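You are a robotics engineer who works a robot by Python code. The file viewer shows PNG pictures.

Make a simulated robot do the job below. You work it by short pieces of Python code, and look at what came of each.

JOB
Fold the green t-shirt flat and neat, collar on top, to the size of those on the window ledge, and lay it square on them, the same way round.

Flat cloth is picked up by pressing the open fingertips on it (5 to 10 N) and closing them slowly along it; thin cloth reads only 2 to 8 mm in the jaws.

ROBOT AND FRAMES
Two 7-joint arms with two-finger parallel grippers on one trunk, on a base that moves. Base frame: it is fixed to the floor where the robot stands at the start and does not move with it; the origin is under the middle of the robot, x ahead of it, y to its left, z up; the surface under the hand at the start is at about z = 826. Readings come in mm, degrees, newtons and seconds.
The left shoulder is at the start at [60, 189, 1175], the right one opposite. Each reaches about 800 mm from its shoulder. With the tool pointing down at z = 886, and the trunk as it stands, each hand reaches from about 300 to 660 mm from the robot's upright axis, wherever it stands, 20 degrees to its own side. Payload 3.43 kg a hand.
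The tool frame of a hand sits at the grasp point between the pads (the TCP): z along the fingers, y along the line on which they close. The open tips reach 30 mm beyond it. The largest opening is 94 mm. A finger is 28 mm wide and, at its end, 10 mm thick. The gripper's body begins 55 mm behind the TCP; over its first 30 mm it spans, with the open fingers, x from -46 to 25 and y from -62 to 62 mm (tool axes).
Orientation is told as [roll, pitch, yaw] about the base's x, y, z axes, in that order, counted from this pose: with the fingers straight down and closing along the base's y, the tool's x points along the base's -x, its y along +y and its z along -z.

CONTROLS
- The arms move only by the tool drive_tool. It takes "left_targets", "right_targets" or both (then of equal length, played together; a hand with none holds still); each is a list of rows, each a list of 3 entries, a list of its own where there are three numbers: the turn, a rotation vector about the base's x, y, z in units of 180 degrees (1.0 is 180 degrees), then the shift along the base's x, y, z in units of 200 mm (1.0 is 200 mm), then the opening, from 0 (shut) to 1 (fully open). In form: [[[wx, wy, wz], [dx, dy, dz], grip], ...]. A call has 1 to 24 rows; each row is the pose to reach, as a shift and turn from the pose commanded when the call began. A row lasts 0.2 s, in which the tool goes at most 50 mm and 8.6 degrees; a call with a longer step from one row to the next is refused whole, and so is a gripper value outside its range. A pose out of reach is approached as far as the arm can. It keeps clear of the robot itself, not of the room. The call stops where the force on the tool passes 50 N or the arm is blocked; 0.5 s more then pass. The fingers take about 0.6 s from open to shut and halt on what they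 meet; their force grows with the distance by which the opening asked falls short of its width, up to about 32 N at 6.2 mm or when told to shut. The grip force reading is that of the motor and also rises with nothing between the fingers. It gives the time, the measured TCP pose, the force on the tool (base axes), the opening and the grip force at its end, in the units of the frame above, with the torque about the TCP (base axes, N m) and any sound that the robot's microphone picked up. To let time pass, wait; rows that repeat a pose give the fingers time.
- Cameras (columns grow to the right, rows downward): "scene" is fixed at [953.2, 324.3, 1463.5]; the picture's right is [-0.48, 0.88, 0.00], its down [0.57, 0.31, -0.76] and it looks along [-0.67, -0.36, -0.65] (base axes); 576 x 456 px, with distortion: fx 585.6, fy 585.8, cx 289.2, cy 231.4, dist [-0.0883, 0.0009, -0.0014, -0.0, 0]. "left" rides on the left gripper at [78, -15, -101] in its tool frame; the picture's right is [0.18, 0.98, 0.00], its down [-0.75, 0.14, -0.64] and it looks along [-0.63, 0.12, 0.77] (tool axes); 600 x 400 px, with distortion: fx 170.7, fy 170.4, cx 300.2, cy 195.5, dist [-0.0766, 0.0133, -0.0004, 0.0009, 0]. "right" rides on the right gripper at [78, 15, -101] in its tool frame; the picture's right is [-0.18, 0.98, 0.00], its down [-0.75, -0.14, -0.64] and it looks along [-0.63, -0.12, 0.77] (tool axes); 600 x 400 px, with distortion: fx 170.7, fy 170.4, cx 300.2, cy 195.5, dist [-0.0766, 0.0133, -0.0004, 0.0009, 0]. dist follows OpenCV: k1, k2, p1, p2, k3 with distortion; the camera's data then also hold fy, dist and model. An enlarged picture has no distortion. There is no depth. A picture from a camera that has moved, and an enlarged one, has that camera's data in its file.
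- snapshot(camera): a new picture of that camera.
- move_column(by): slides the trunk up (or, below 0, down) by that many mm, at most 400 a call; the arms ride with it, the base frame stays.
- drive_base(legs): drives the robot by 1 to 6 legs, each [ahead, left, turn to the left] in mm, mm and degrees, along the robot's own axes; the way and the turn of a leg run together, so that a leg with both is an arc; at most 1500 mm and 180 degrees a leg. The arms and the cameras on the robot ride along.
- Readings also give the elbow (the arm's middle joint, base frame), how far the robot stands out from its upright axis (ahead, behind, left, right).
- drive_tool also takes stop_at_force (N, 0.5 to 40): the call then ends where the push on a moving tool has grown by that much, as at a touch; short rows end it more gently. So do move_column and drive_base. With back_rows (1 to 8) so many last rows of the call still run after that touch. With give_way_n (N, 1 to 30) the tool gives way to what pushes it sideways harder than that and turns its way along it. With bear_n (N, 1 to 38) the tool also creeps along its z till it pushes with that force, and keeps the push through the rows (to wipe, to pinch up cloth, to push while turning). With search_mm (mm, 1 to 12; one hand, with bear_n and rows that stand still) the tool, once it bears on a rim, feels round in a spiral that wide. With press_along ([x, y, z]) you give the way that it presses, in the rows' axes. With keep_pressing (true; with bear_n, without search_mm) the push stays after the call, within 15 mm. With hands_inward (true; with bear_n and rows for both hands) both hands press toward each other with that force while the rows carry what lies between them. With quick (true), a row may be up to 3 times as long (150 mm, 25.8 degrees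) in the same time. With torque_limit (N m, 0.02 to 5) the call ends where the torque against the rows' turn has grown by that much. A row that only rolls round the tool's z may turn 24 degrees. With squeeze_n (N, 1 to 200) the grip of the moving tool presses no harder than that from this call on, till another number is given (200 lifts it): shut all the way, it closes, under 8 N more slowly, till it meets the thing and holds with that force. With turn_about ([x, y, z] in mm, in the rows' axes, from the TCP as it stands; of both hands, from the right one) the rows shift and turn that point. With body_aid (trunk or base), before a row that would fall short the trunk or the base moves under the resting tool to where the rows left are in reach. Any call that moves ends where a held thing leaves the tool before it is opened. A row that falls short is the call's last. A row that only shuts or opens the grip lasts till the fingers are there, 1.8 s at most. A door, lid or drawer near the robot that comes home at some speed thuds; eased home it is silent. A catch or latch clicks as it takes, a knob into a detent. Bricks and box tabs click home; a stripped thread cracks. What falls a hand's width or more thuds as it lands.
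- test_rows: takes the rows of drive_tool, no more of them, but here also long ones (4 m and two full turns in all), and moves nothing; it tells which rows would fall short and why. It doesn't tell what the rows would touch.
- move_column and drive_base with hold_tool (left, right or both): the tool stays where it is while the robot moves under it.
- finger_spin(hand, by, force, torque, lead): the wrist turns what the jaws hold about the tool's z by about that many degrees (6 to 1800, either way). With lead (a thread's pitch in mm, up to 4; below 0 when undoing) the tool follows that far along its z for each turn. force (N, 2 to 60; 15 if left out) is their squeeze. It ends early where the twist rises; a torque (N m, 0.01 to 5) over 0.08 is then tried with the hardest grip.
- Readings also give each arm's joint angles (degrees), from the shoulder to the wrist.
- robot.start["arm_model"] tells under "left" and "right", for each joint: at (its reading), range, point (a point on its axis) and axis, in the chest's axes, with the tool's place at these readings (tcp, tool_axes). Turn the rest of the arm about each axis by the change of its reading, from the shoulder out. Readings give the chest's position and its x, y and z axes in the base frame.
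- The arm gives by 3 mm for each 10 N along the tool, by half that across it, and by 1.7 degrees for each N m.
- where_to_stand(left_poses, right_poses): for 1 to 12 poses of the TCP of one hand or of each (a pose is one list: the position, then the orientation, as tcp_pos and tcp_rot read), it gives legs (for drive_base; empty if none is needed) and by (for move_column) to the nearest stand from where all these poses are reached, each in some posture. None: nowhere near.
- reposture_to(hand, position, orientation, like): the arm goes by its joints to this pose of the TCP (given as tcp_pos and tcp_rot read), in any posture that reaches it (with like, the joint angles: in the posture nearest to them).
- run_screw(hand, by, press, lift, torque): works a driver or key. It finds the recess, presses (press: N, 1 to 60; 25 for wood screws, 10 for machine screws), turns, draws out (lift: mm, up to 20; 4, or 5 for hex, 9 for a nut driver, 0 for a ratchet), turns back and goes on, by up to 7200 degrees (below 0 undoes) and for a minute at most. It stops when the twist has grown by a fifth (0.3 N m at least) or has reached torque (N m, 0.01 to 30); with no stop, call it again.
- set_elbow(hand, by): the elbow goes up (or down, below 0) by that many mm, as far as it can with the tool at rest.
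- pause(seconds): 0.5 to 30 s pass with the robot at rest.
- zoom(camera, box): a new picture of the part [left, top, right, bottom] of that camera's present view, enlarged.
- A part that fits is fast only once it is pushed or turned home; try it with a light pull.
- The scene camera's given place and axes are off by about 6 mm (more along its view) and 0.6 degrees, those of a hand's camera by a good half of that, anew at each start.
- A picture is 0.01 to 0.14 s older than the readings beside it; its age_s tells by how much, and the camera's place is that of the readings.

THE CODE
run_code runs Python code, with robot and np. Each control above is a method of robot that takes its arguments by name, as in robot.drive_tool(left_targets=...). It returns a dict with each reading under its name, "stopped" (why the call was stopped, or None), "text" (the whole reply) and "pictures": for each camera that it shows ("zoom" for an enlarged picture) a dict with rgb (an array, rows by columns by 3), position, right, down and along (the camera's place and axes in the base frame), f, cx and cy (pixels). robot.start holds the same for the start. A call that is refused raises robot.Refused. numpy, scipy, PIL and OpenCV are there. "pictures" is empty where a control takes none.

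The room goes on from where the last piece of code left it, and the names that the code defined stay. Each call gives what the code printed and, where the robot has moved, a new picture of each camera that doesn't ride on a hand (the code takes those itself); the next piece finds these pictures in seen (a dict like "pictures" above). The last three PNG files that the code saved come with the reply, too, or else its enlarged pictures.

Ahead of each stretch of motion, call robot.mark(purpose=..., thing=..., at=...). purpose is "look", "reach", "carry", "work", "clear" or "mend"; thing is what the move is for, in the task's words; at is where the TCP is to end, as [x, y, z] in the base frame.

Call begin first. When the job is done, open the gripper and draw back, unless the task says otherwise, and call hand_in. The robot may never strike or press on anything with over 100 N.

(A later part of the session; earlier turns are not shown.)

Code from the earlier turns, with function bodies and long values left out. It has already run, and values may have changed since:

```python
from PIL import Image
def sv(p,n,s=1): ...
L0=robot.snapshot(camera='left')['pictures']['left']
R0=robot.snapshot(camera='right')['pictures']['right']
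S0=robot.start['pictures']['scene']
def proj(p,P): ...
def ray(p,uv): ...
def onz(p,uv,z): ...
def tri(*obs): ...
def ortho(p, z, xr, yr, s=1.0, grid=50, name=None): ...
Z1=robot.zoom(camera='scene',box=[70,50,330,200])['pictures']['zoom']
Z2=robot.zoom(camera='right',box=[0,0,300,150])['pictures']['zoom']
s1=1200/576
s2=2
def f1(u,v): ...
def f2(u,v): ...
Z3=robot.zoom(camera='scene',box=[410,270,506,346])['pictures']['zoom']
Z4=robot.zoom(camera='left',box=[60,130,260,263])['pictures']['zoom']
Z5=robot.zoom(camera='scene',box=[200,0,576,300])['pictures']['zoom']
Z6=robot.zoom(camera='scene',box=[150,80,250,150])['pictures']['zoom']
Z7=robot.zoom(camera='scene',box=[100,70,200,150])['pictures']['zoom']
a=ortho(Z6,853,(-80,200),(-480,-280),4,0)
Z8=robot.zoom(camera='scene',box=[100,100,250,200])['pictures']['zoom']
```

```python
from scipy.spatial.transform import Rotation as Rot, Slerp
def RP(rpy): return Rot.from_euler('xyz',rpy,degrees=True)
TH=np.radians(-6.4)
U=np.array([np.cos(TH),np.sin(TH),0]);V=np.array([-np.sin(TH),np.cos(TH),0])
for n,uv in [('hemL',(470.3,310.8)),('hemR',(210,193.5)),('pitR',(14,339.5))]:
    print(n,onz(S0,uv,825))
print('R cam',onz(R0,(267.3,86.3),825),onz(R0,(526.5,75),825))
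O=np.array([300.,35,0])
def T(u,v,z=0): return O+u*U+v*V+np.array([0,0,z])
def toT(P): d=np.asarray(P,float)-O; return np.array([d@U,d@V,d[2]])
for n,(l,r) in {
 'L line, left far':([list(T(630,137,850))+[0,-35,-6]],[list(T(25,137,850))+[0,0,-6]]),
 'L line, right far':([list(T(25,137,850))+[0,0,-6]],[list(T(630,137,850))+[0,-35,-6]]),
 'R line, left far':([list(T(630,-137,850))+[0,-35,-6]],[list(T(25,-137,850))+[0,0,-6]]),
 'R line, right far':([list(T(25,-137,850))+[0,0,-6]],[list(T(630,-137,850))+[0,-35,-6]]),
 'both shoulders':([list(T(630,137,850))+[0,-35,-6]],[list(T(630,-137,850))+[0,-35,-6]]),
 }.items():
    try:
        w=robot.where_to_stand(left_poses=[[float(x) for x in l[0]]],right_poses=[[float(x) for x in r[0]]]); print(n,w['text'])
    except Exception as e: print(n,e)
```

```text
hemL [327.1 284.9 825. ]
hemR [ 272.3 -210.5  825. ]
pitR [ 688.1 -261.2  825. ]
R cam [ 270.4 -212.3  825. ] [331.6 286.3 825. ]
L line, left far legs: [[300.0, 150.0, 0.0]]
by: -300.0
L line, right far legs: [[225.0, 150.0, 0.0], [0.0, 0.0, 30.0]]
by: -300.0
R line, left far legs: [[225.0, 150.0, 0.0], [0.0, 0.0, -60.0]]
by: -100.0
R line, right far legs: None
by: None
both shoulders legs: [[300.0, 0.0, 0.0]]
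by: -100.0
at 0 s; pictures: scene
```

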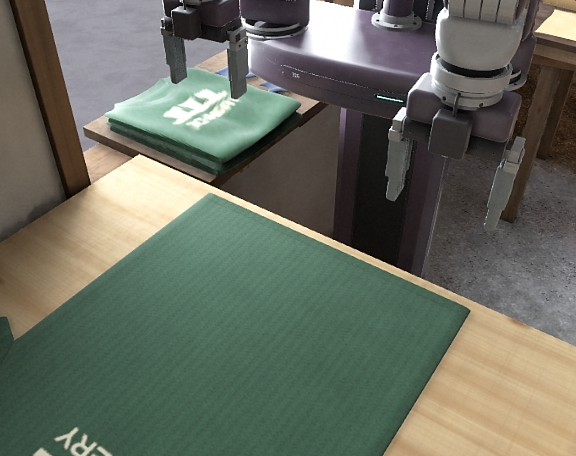

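```python
st={'last':robot.start}
def cur(h):
    r=st['last']; return np.array(r[h+'_tcp_pos'],float),RP(r[h+'_tcp_rot'])
cmd={h:cur(h) for h in ('left','right')}
grip={'left':1.0,'right':1.0}
def keep(r,show=True):
    st['last']=r
    if show:
        print('t',r['clock'],'stopped:',r['stopped'],'base',r['robot x, y, heading'],'chest z',r['chest position'][2])
        for h in ('left','right'):
            print(' ',h,r[h+'_tcp_pos'],r[h+'_tcp_rot'],'F',r[h+'_force'],'open',r[h+'_opening'],'gf',r[h+'_gripper_force'])
        extra=[l for l in r['text'].split('\n') if not any(l.startswith(k) for k in ('clock','left_','right_','trunk','robot x','stands','chest'))]
        if extra: print('  >>',extra)
    return r
def sync(hs=('left','right')):
    for h in hs: cmd[h]=cur(h)
def torows(h,poses):
    p0,R0_=cmd[h]
    return [[[float(x) for x in (R*R0_.inv()).as_rotvec()/np.pi],[float(x) for x in (np.asarray(p)-p0)/200],float(g)] for p,R,g in poses]
def ease(n):
    t=np.arange(1,n+1)/n
    return 0.5*t+0.5*(3*t*t-2*t**3)
def line(h,p,rpy,g,n,start=None):
    p0,R0_=cmd[h] if start is None else start[:2]
    g0=grip[h] if start is None else start[2]
    R1=R0_ if rpy is None else (rpy if isinstance(rpy,Rot) else RP(rpy))
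    if g is None: g=g0
    sl=Slerp([0,1],Rot.concatenate([R0_,R1]))
    return [(p0+(np.asarray(p,float)-p0)*t,sl(min(t,1)),g0+(g-g0)*t) for t in ease(n)]
def go(left=None,right=None,test=False,show=True,**kw):
    a={}
    if left is not None: a['left_targets']=torows('left',left)
    if right is not None: a['right_targets']=torows('right',right)
    if test:
        r=robot.test_rows(**a); print(r['text']); return r
    r=keep(robot.drive_tool(**a,**kw),show)
    for h,ps in (('left',left),('right',right)):
        if ps is not None:
            cmd[h]=(np.array(ps[-1][0],float),ps[-1][1]); grip[h]=ps[-1][2]
            if r['stopped'] or kw.get('bear_n') or np.linalg.norm(cmd[h][0]-cur(h)[0])>8: sync([h])
    return r
Lp=line('left',[660,170,1110],[0,-30,-6],0.6,8)
Rp=line('right',[295,10,1030],[0,0,-6],0.6,8)
go(Lp,Rp,test=True)
```

```text
every row is in reach
at 0 s; pictures: scene
```

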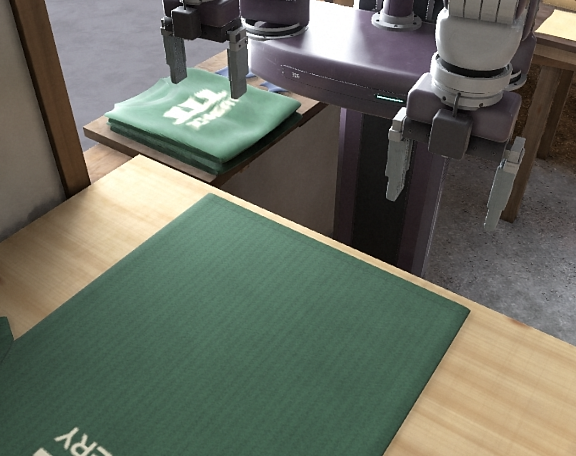

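```python
robot.mark(purpose='reach',thing='green t-shirt',at=[660,170,1110])
go(Lp,Rp)
def snap(c): return robot.snapshot(camera=c)['pictures'][c]
L1=snap('left');R1=snap('right')
sv(L1,'l.png',2);sv(R1,'r.png',2)
b=ortho(L1,826,(550,1100),(-500,500),1.2,50,'b.png')
```

```text
t 2.9 stopped: None base [2.3, 2.9, -0.1] chest z 1174.7
  left [659.0, 169.7, 1110.8] [0.1, -30.0, -6.1] F [-0.4, 0.2, 0.1] open 55.9 gf 0.1
  right [293.6, 9.4, 1031.3] [0.0, 0.0, -5.9] F [0.0, 0.0, -0.2] open 55.9 gf 0.0
  >> ["left joints allow a turn about the tool's z of: [160.0, -180.0]", "right joints allow a turn about the tool's z of: [120.0, -220.0]"]
at 3 s; pictures: scene, l.png, r.png, b.png
```

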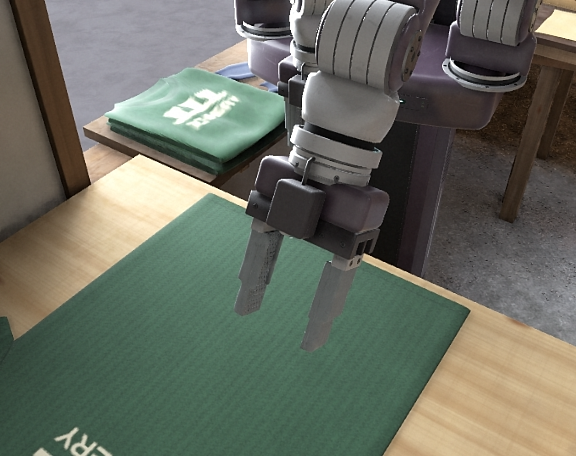

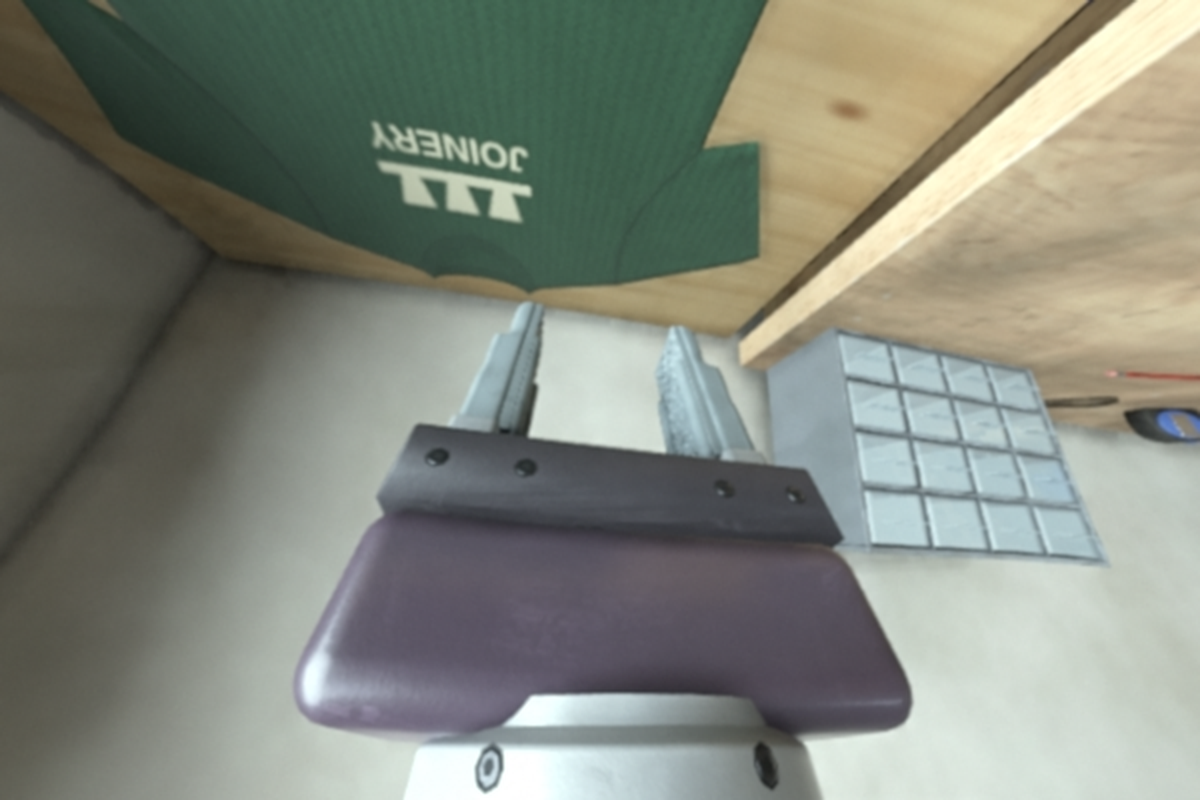

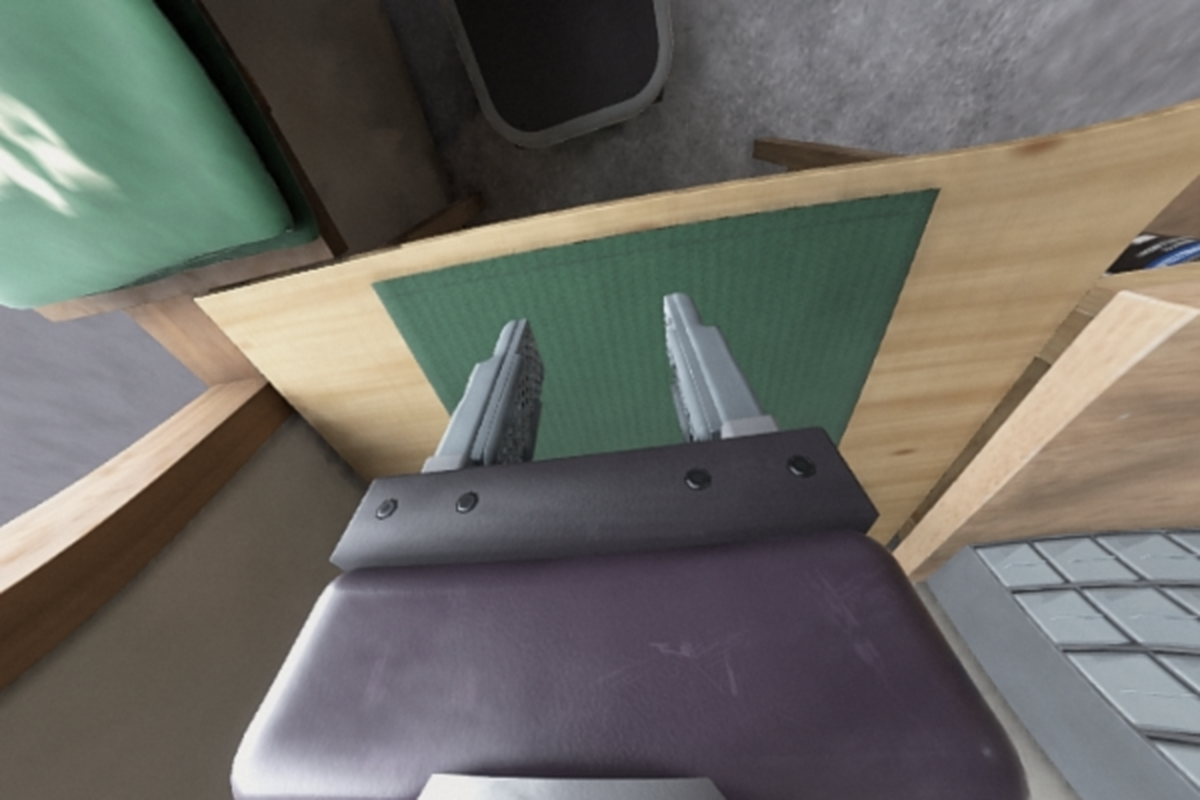

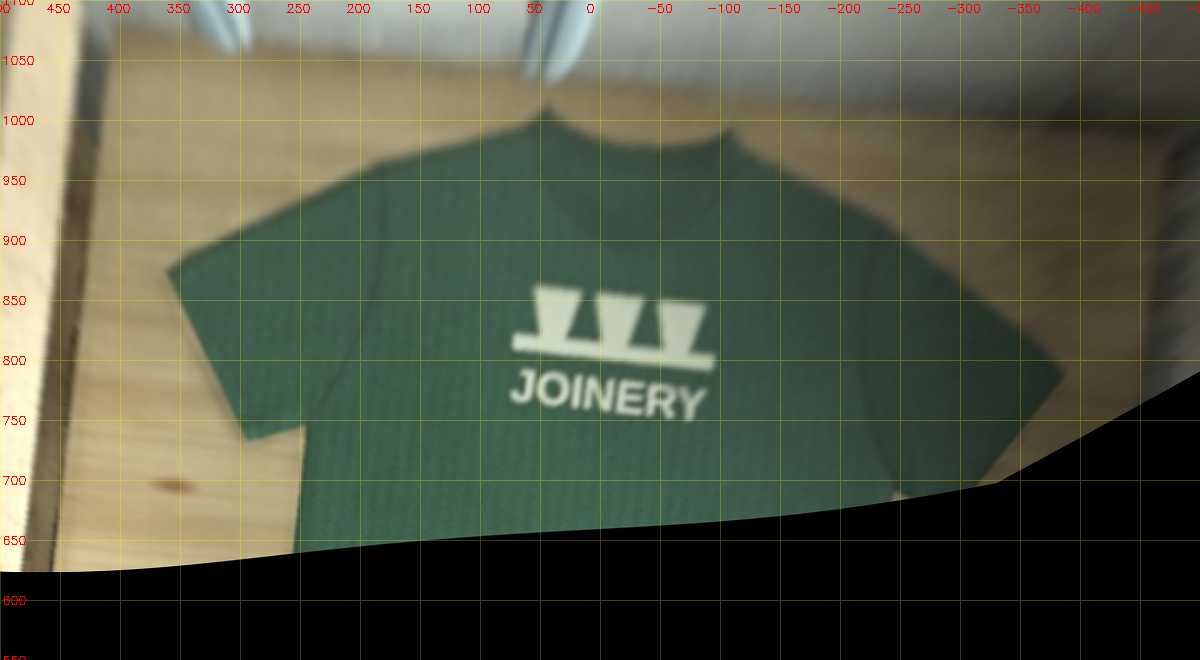

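```python
Z9=robot.zoom(camera='right',box=[180,0,480,130])['pictures']['zoom']
im=(255*(Z9['rgb']/255.)**0.55).astype(np.uint8); Image.fromarray(im).resize((im.shape[1]*2,im.shape[0]*2),Image.LANCZOS).save('z1.png')
def h2(u,v): return ((u+.5)/2-.5,(v+.5)/2-.5)
print(tri((R0,h2(592,104)),(R1,h2(528,146))))
print(tri((R0,h2(733,68)),(R1,h2(661,88))))
print('legs',onz(R1,h2(755,142),0),onz(R1,h2(755,160),0),onz(R1,h2(478,196),0),onz(R1,h2(482,208),0))
g=lambda im:(255*(im/255.)**0.55).astype(np.uint8)
a=g(ortho(R1,0,(-100,600),(-600,700),0.8,100)); Image.fromarray(a).save('a.png')
Z10=robot.zoom(camera='left',box=[170,60,330,166])['pictures']['zoom']
Image.fromarray(np.rot90(g(Z10['rgb']),2)).resize((1200,800),Image.LANCZOS).save('z2.png')
```

```text
(array([ 213. , -162.9,   83.8]), [4.402598248383317, 4.4025982483833355])
(array([198.1, 180.4, 132. ]), [0.1797946531646594, 0.1797946531647276])
legs [381.3 430.2   0. ] [426.2 428.5   0. ] [ 289.6 -371.8    0. ] [ 323.6 -376.1    0. ]
at 3 s; pictures: z1.png, a.png, z2.png
```

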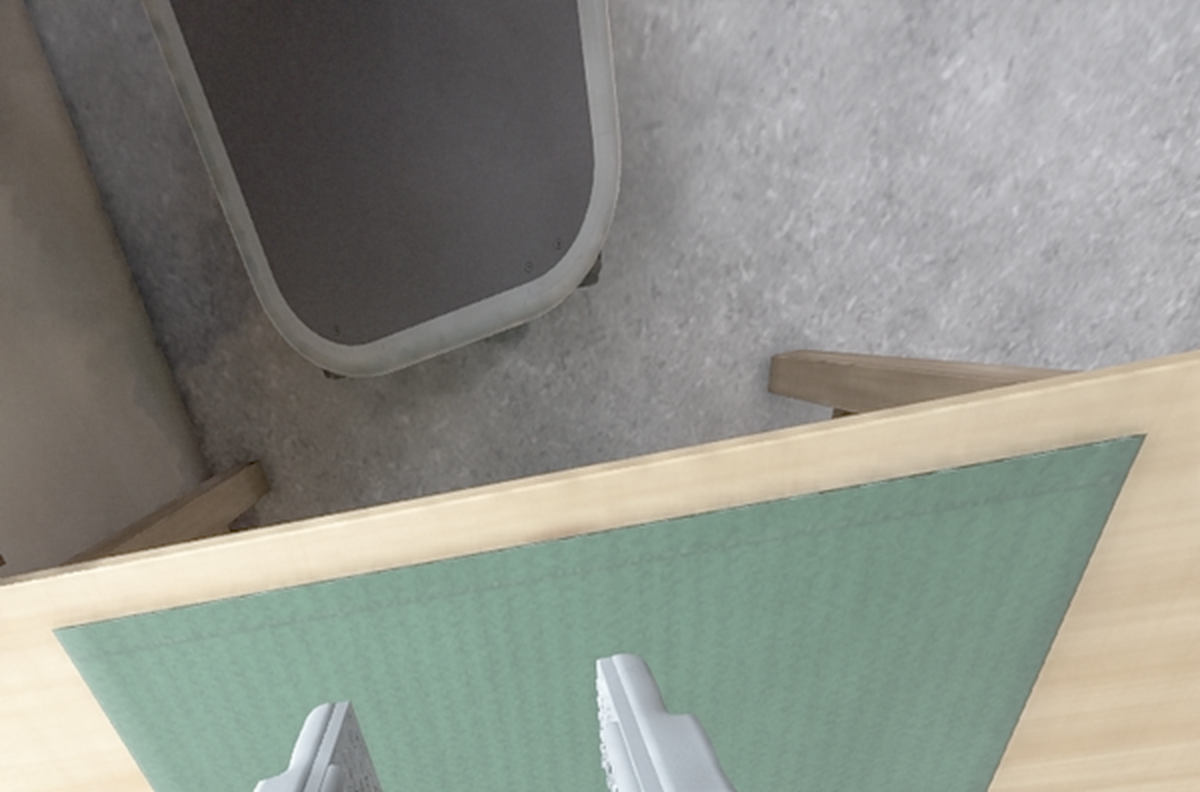

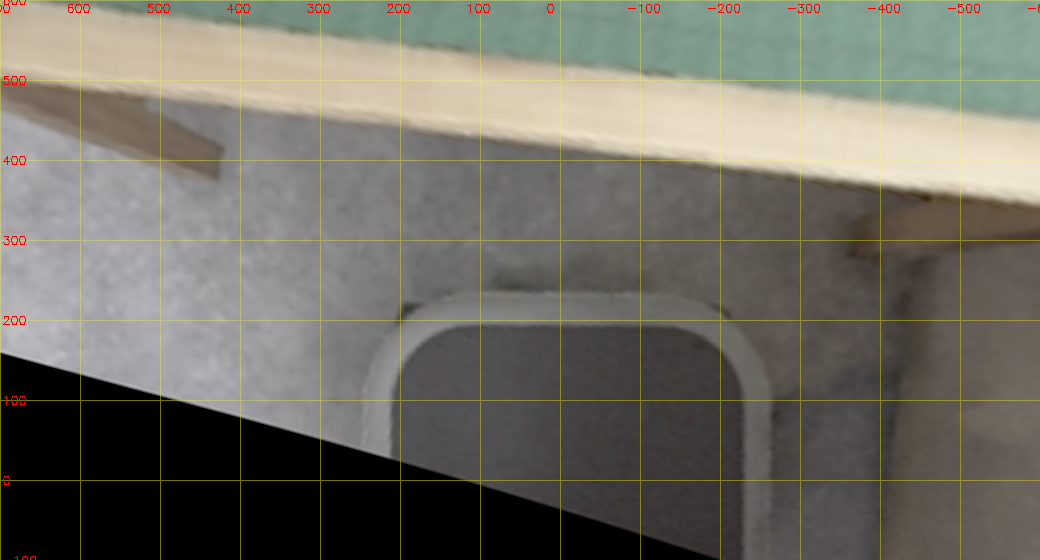

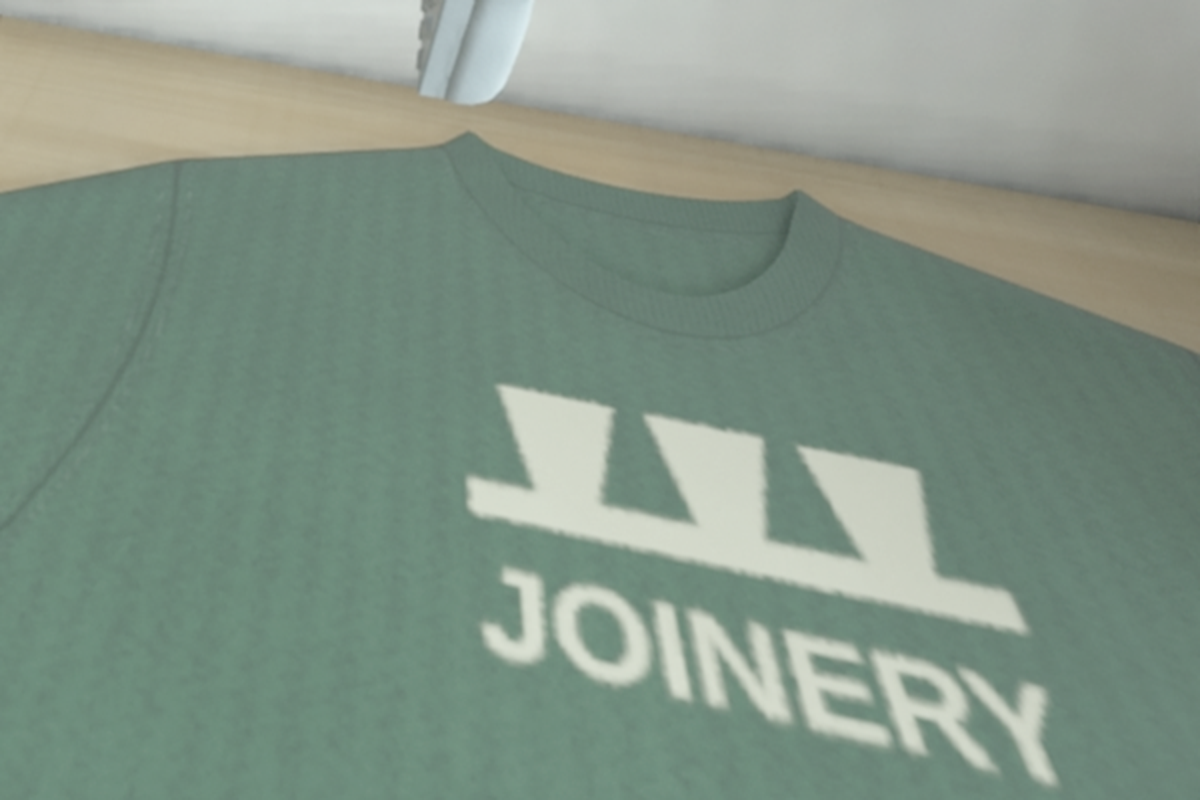

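```python
def zoom(c,box): return robot.zoom(camera=c,box=box)['pictures']['zoom']
ZS=zoom('scene',[70,50,330,200])
def orthoT(p,z,ur,vr,s=1.0,grid=50,name=None,gam=1.0):
    q=dict(p); Rm=np.array([U,V,[0,0,1]])
    q['position']=Rm@(p['position']-O)
    for k in ('right','down','along'): q[k]=Rm@p[k]
    if gam!=1: q['rgb']=(255*(p['rgb']/255.)**gam).astype(np.uint8)
    return ortho(q,z,ur,vr,s,grid,name)
orthoT(ZS,850,(-400,50),(-680,-180),2,50,'a.png')
ZR=zoom('right',[0,0,240,160])
orthoT(ZR,850,(-400,50),(-680,-180),2,50,'b.png')
orthoT(L1,825,(330,780),(-420,420),1.4,50,'c.png',0.7)
for n,uv in [('collarL',(468,131)),('collarR',(798,190)),('neckL',(442,147)),('neckR',(843,217)),('shL',(178,159))]:
    print(n,toT(onz(Z10,(Z10['rgb'].shape[1]-1-uv[0]/2,Z10['rgb'].shape[0]-1-uv[1]*Z10['rgb'].shape[0]/800),825)))
print(toT([327.1,284.9,825]),toT([272.3,-210.5,825]),toT([688.1,-261.2,825]),toT([270.4,-212.3,825]),toT([331.6,286.3,825]))
print(toT(onz(R1,h2(373,284),825)),toT(onz(R1,h2(940,189),825)))
```

```text
collarL [708.4  89.3 825. ]
collarR [708.  -64.9 825. ]
neckL [692.  102.1 825. ]
neckR [693.5 -80.4 825. ]
shL [648.3 221.6 825. ]
[ -0.9 251.4 825. ] [  -0.2 -247.1  825. ] [ 418.7 -251.1  825. ] [  -1.8 -249.1  825. ] [  3.4 253.3 825. ]
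[   0.9 -249.1  825. ] [  4.7 259.7 825. ]
at 3 s; pictures: a.png, b.png, c.png
```

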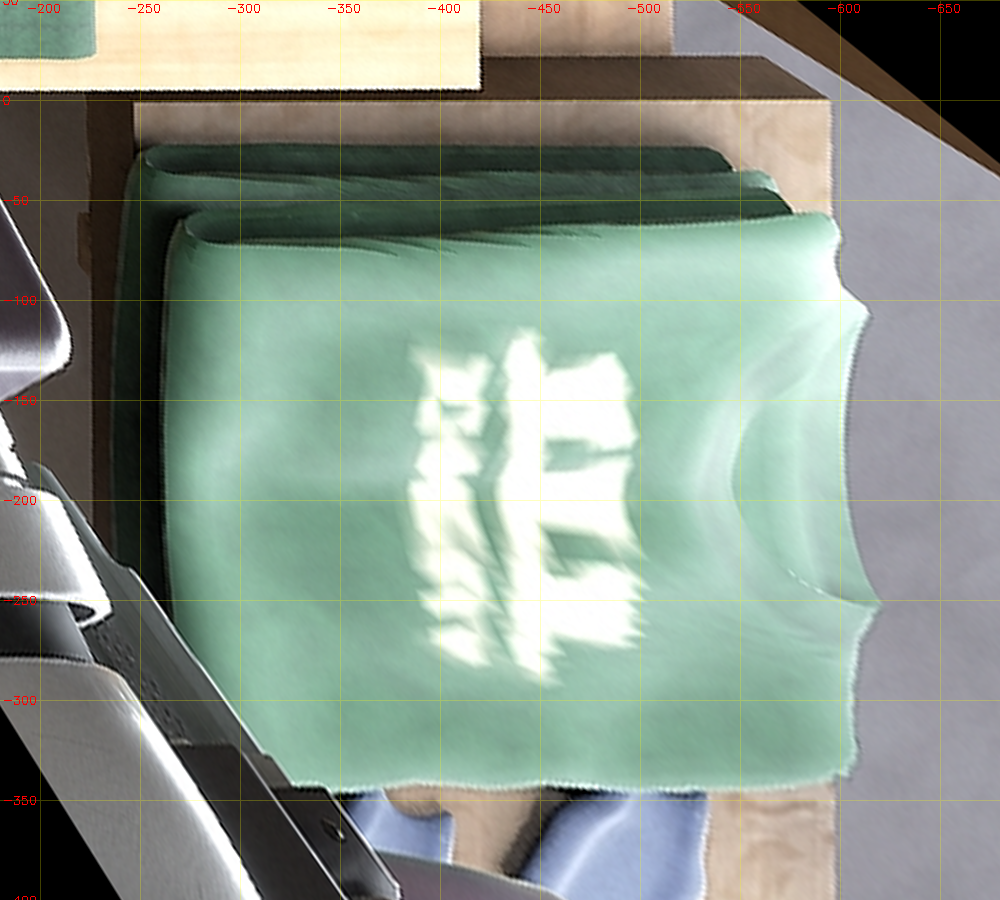

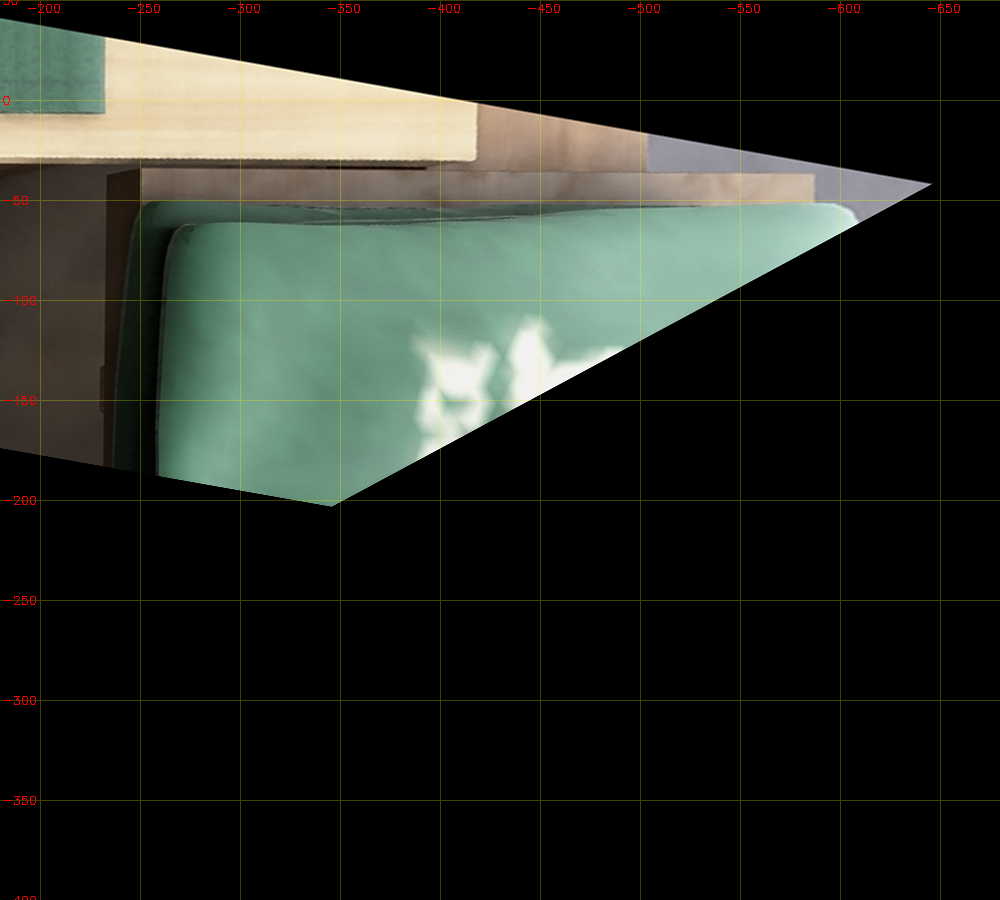

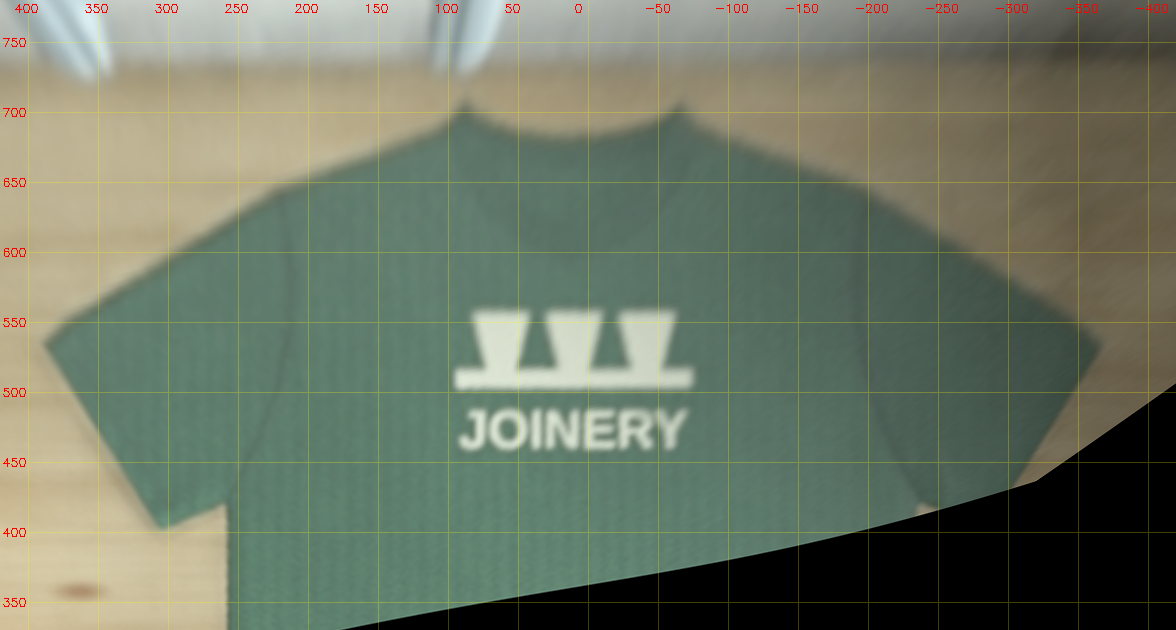

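```python
def trT(*o):
    X,e=tri(*o); return toT(X),np.round(e,1)
print('board corner',trT((L0,h2(812,283)),(R1,h2(1125,292)),(R0,h2(1183,266))))
print('board far',trT((L1,h2(742,365)),(R0,h2(913,546))))
print('cab1',trT((L1,h2(838,330)),(R1,h2(973,547)),(R0,h2(985,508))))
print('cab2',trT((L1,h2(768,372)),(R1,h2(928,583)),(R0,h2(937,545))))
print('cab3',trT((L1,h2(868,548)),(R0,h2(1075,725))))
print('tape',trT((L1,h2(1175,422)),(L0,h2(963,576))))
print('jamb',trT((R0,h2(375,277)),(R1,h2(266,380))),trT((R0,h2(293,283)),(R1,h2(210,387))))
AM=robot.start['arm_model']
from scipy.optimize import least_squares
Rdown=np.diag([-1.,1,-1])
def fk(h,q):
    m=AM[h]; R=np.eye(3); t=np.zeros(3); pts=[]
    for i in range(7):
        a=np.array(m['axis'][i]);a=a/np.linalg.norm(a);p=np.array(m['point'][i])
        pts.append(R@p+t)
        Ri=Rot.from_rotvec(a*np.radians(q[i]-m['at'][i])).as_matrix()
        t=R@(p-Ri@p)+t; R=R@Ri
    return R@np.array(m['tcp'])+t, R@np.array(m['tool_axes']).T, pts
def ik(h,P,R,base,cz,q0=None):
    Rb=Rot.from_euler('z',base[2],degrees=True).as_matrix()
    p=Rb.T@(np.asarray(P,float)-np.array([base[0],base[1],cz])); Rt=Rb.T@R.as_matrix()@Rdown
    rg=np.array(AM[h]['range'],float); q0=np.array(AM[h]['at'] if q0 is None else q0,float)
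    def f(q):
        a,b,_=fk(h,q); return np.r_[a-p,300*Rot.from_matrix(b@Rt.T).as_rotvec(),0.003*(q-q0)]
    s=least_squares(f,np.clip(q0,rg[:,0]+1.1,rg[:,1]-1.1),bounds=(rg[:,0]+1,rg[:,1]-1))
    return s.x,float(np.linalg.norm(s.fun[:6]))
YW=-6.4
def Rz(a): return Rot.from_euler('z',a,degrees=True)
def ori(yaw=0,ahead=0,left=0):
    # hand yawed in the table frame, then its fingers leaned ahead (+u) and to the left (+v)
    return Rz(YW)*Rot.from_euler('x',left,degrees=True)*Rot.from_euler('y',-ahead,degrees=True)*Rz(yaw)
def tip2tcp(tip,R): return np.asarray(tip,float)-30*R.apply([0,0,-1])
def baseT(u,v,hd=0): p=T(u,v); return [p[0],p[1],YW+hd]
for u0 in (-60,-40,-20):
  for tl in (10,15,20,25):
    R=ori(0,tl); print(u0,tl,[round(ik('right',tip2tcp(T(652,-137,824),R),R,baseT(u0,45),cz)[1],1) for cz in (1120,1175,1220)])
print('B',ik('left',T(20,-137,854),ori(),[2.3,2.9,-.1],1175))
```

```text
board corner (array([122.3, 469.4, 842.1]), array([2.7, 1.3, 3. ]))
board far (array([767.2, 495.5, 865.1]), array([5.4, 5.4]))
cab1 (array([565.8, 517.4, 893.7]), array([6.3, 3.5, 7.3]))
cab2 (array([722.4, 514.3, 893. ]), array([7.1, 5.2, 6.3]))
cab3 (array([ -75.5, -185.7, 1176.1]), array([33.5, 33.5]))
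tape (array([ 610.1, 1325.6,  911. ]), array([1., 1.]))
jamb (array([  82.8, -457.9,  825.3]), array([0.9, 0.9])) (array([  90.1, -594.8,  797.5]), array([1.6, 1.6]))
-60 10 [24.1, 26.7, 34.5]
-60 15 [4.8, 9.8, 19.3]
-60 20 [0.0, 0.0, 4.6]
-60 25 [0.0, 0.0, 0.0]
-40 10 [9.6, 11.1, 18.1]
-40 15 [0.0, 0.0, 2.6]
-40 20 [0.0, 0.0, 0.0]
-40 25 [0.0, 0.0, 0.0]
-20 10 [0.0, 0.0, 1.9]
-20 15 [0.0, 0.0, 0.0]
-20 20 [0.0, 0.0, 0.0]
-20 25 [0.0, 0.0, 0.0]
B (array([-50.4,  42.3,  30.5,  89.9,   0.2,  17.3,  43.9]), 0.0004312097591815752)
at 3 s; pictures: none, as the robot has not moved
```

```python
B=T(21,-137,0)
Lp=line('left',B+[0,0,895],ori(),0.48,14)
Rp=line('right',[520,-235,1060],ori(0,20),0.48,9); Rp+= [Rp[-1]]*5
r=go(Lp,Rp,test=True)
if 'every row' in r['text']:
    robot.mark(purpose='reach',thing='green t-shirt hem',at=[float(x) for x in B+[0,0,855]])
    go(Lp,Rp)
    L2=snap('left'); sv(L2,'l.png',2)
    orthoT(L2,825,(-60,140),(-300,0),3.5,20,'a.png',0.8)
    print(toT(cur('left')[0]))
```

```text
every row is in reach
t 7.0 stopped: None base [2.3, 2.9, -0.1] chest z 1174.6
  left [304.8, -103.2, 896.6] [0.1, -0.1, -6.4] F [-0.5, 0.2, 0.2] open 44.0 gf 0.1
  right [518.6, -235.2, 1061.1] [0.0, -20.0, -6.6] F [0.0, 0.1, 0.1] open 44.0 gf 0.0
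  >> ["left joints allow a turn about the tool's z of: [210.0, -120.0]", "right joints allow a turn about the tool's z of: [170.0, -170.0]"]
[  20.2 -136.8  896.6]
at 7 s; pictures: scene, l.png, a.png
```

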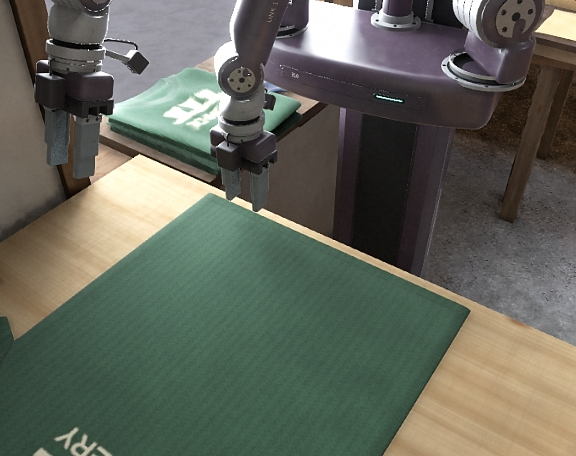

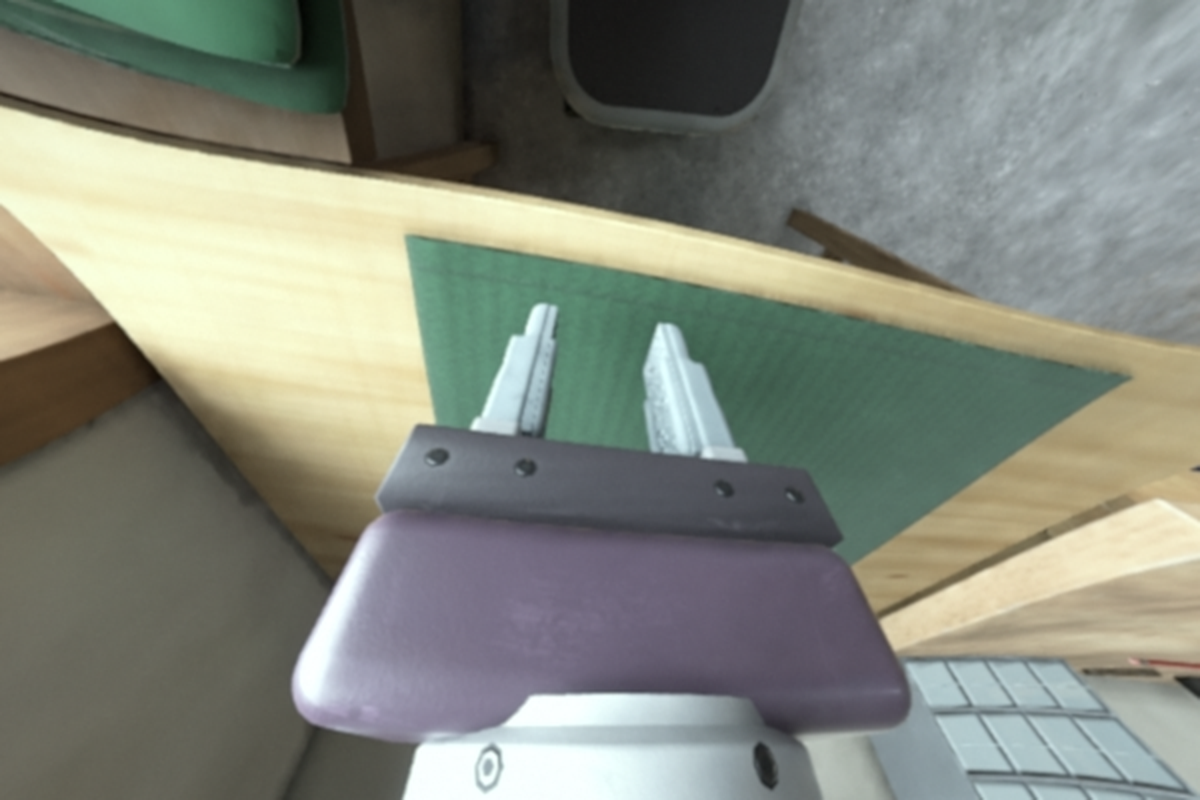

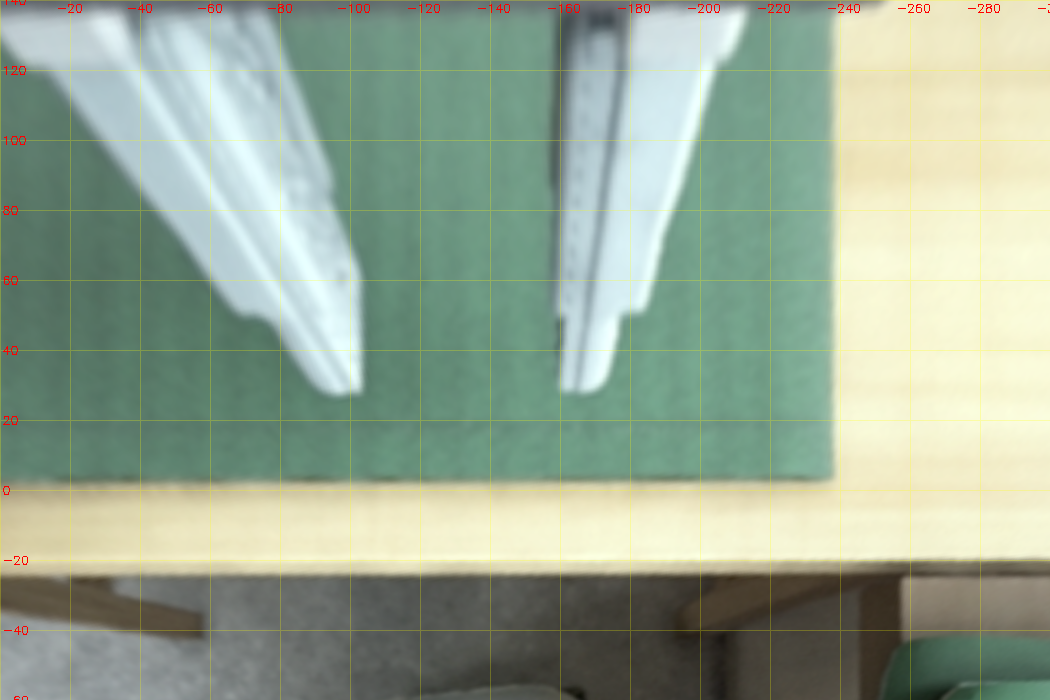

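```python
Za=zoom('left',[180,90,280,156]); Zb=zoom('left',[500,150,600,216])
sv(Za,'z1.png',2); sv(Zb,'z2.png',2)
for z in (820,823,826): print(z,toT(onz(L2,h2(406,236),z)),toT(onz(L2,h2(1132,378),z)))
print(trT((L2,h2(1132,378)),(L0,h2(683,86))))
```

```text
820 [   5.6 -239.8  820. ] [  4.6 255.  820. ]
823 [   4.5 -238.3  823. ] [  3.5 248.1 823. ]
826 [   3.5 -236.8  826. ] [  2.5 241.2 826. ]
(array([  4.3, 257.1, 819.2]), array([0.6, 0.6]))
at 7 s; pictures: z1.png, z2.png
```

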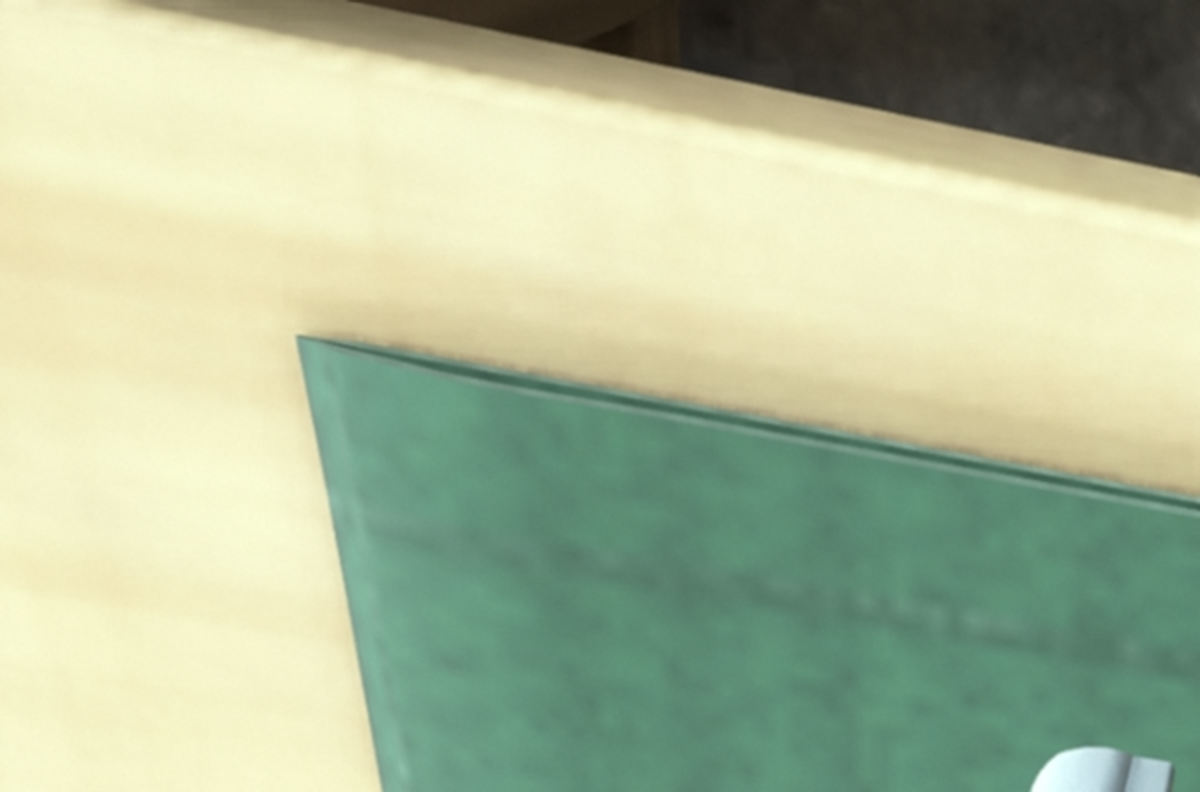

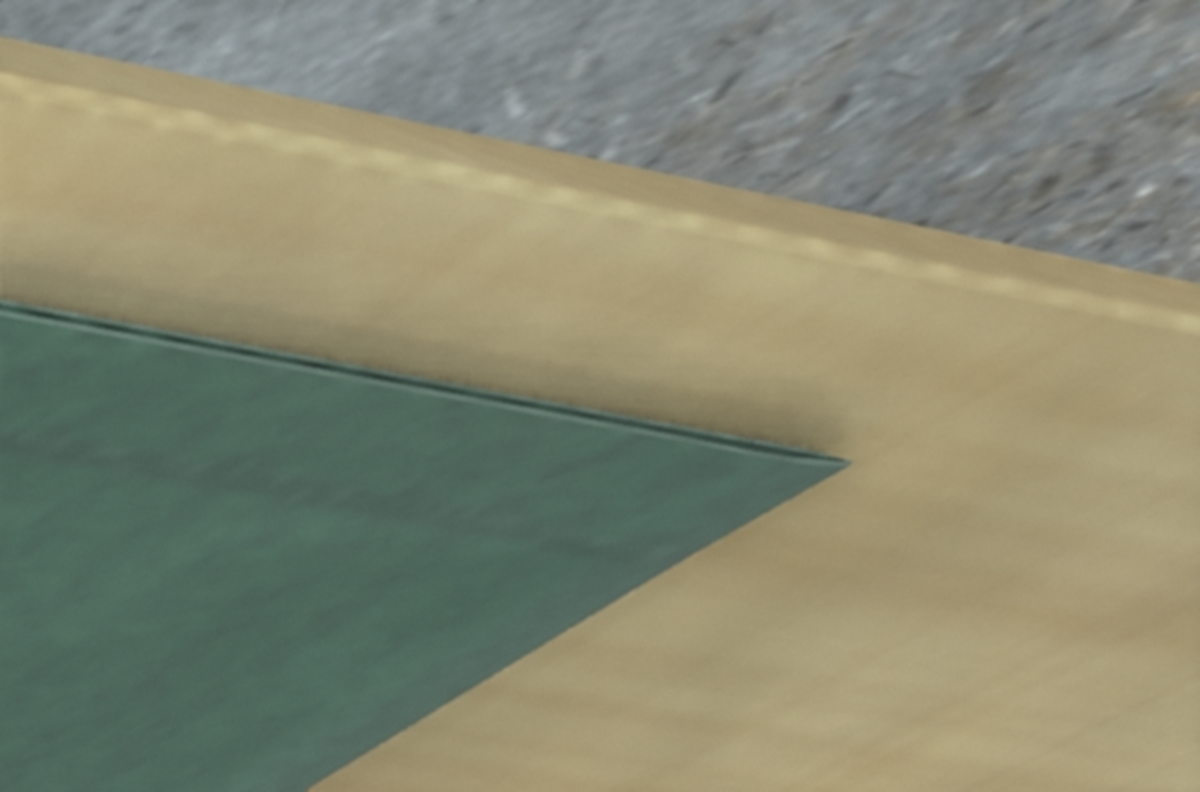

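```python
B=T(24,-130,0)
go(left=line('left',B+[0,0,862],ori(),0.48,3),show=False)
print(st['last']['left_tcp_pos'],st['last']['left_force'])
def hold(h,n,g=None): 
    p,R=cmd[h]; return [(p,R,grip[h] if g is None else g)]*n
r=go(left=hold('left',5),bear_n=7)
```

```text
[308.8, -97.1, 863.5] [-0.8, -0.1, 0.2]
t 9.1 stopped: None base [2.3, 2.9, -0.1] chest z 1174.7
  left [308.4, -97.2, 858.0] [0.0, -0.2, -6.4] F [-1.5, -1.0, 7.2] open 44.0 gf 0.0
  right [518.4, -235.4, 1061.1] [0.0, -20.0, -6.6] F [0.1, 0.1, 0.0] open 44.0 gf 0.1
  >> ["left joints allow a turn about the tool's z of: [210.0, -130.0]"]
at 9 s; pictures: scene
```

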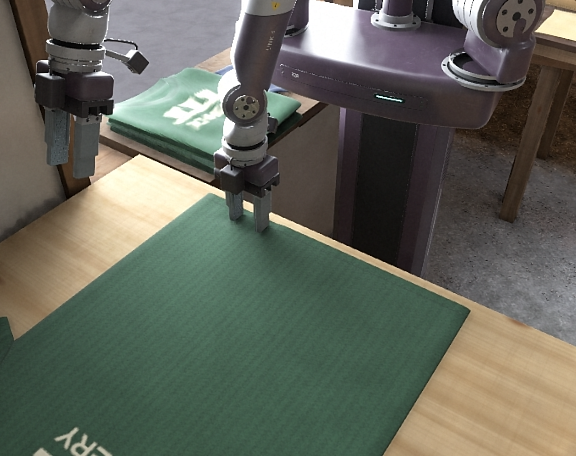

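```python
def closing(h,n=10,extra=2):
    p,R=cmd[h]; g0=grip[h]
    return [(p,R,g0*(1-(i+1)/n)) for i in range(n)]+[(p,R,0.0)]*extra
r=go(left=closing('left'),bear_n=7)
Za=zoom('left',[220,90,380,196]); sv(Za,'z1.png',2)
Zb=zoom('scene',[190,165,310,260]); sv(Zb,'z2.png',1.8)
```

```text
t 13.5 stopped: None base [2.3, 2.9, -0.1] chest z 1174.7
  left [308.7, -97.3, 857.9] [0.0, 0.0, -6.7] F [0.4, 1.4, 7.8] open 4.2 gf 31.9
  right [518.6, -234.9, 1061.3] [0.0, -20.0, -6.6] F [0.0, -0.1, 0.0] open 44.0 gf 0.1
  >> ["left joints allow a turn about the tool's z of: [210.0, -130.0]"]
at 14 s; pictures: scene, z1.png, z2.png
```

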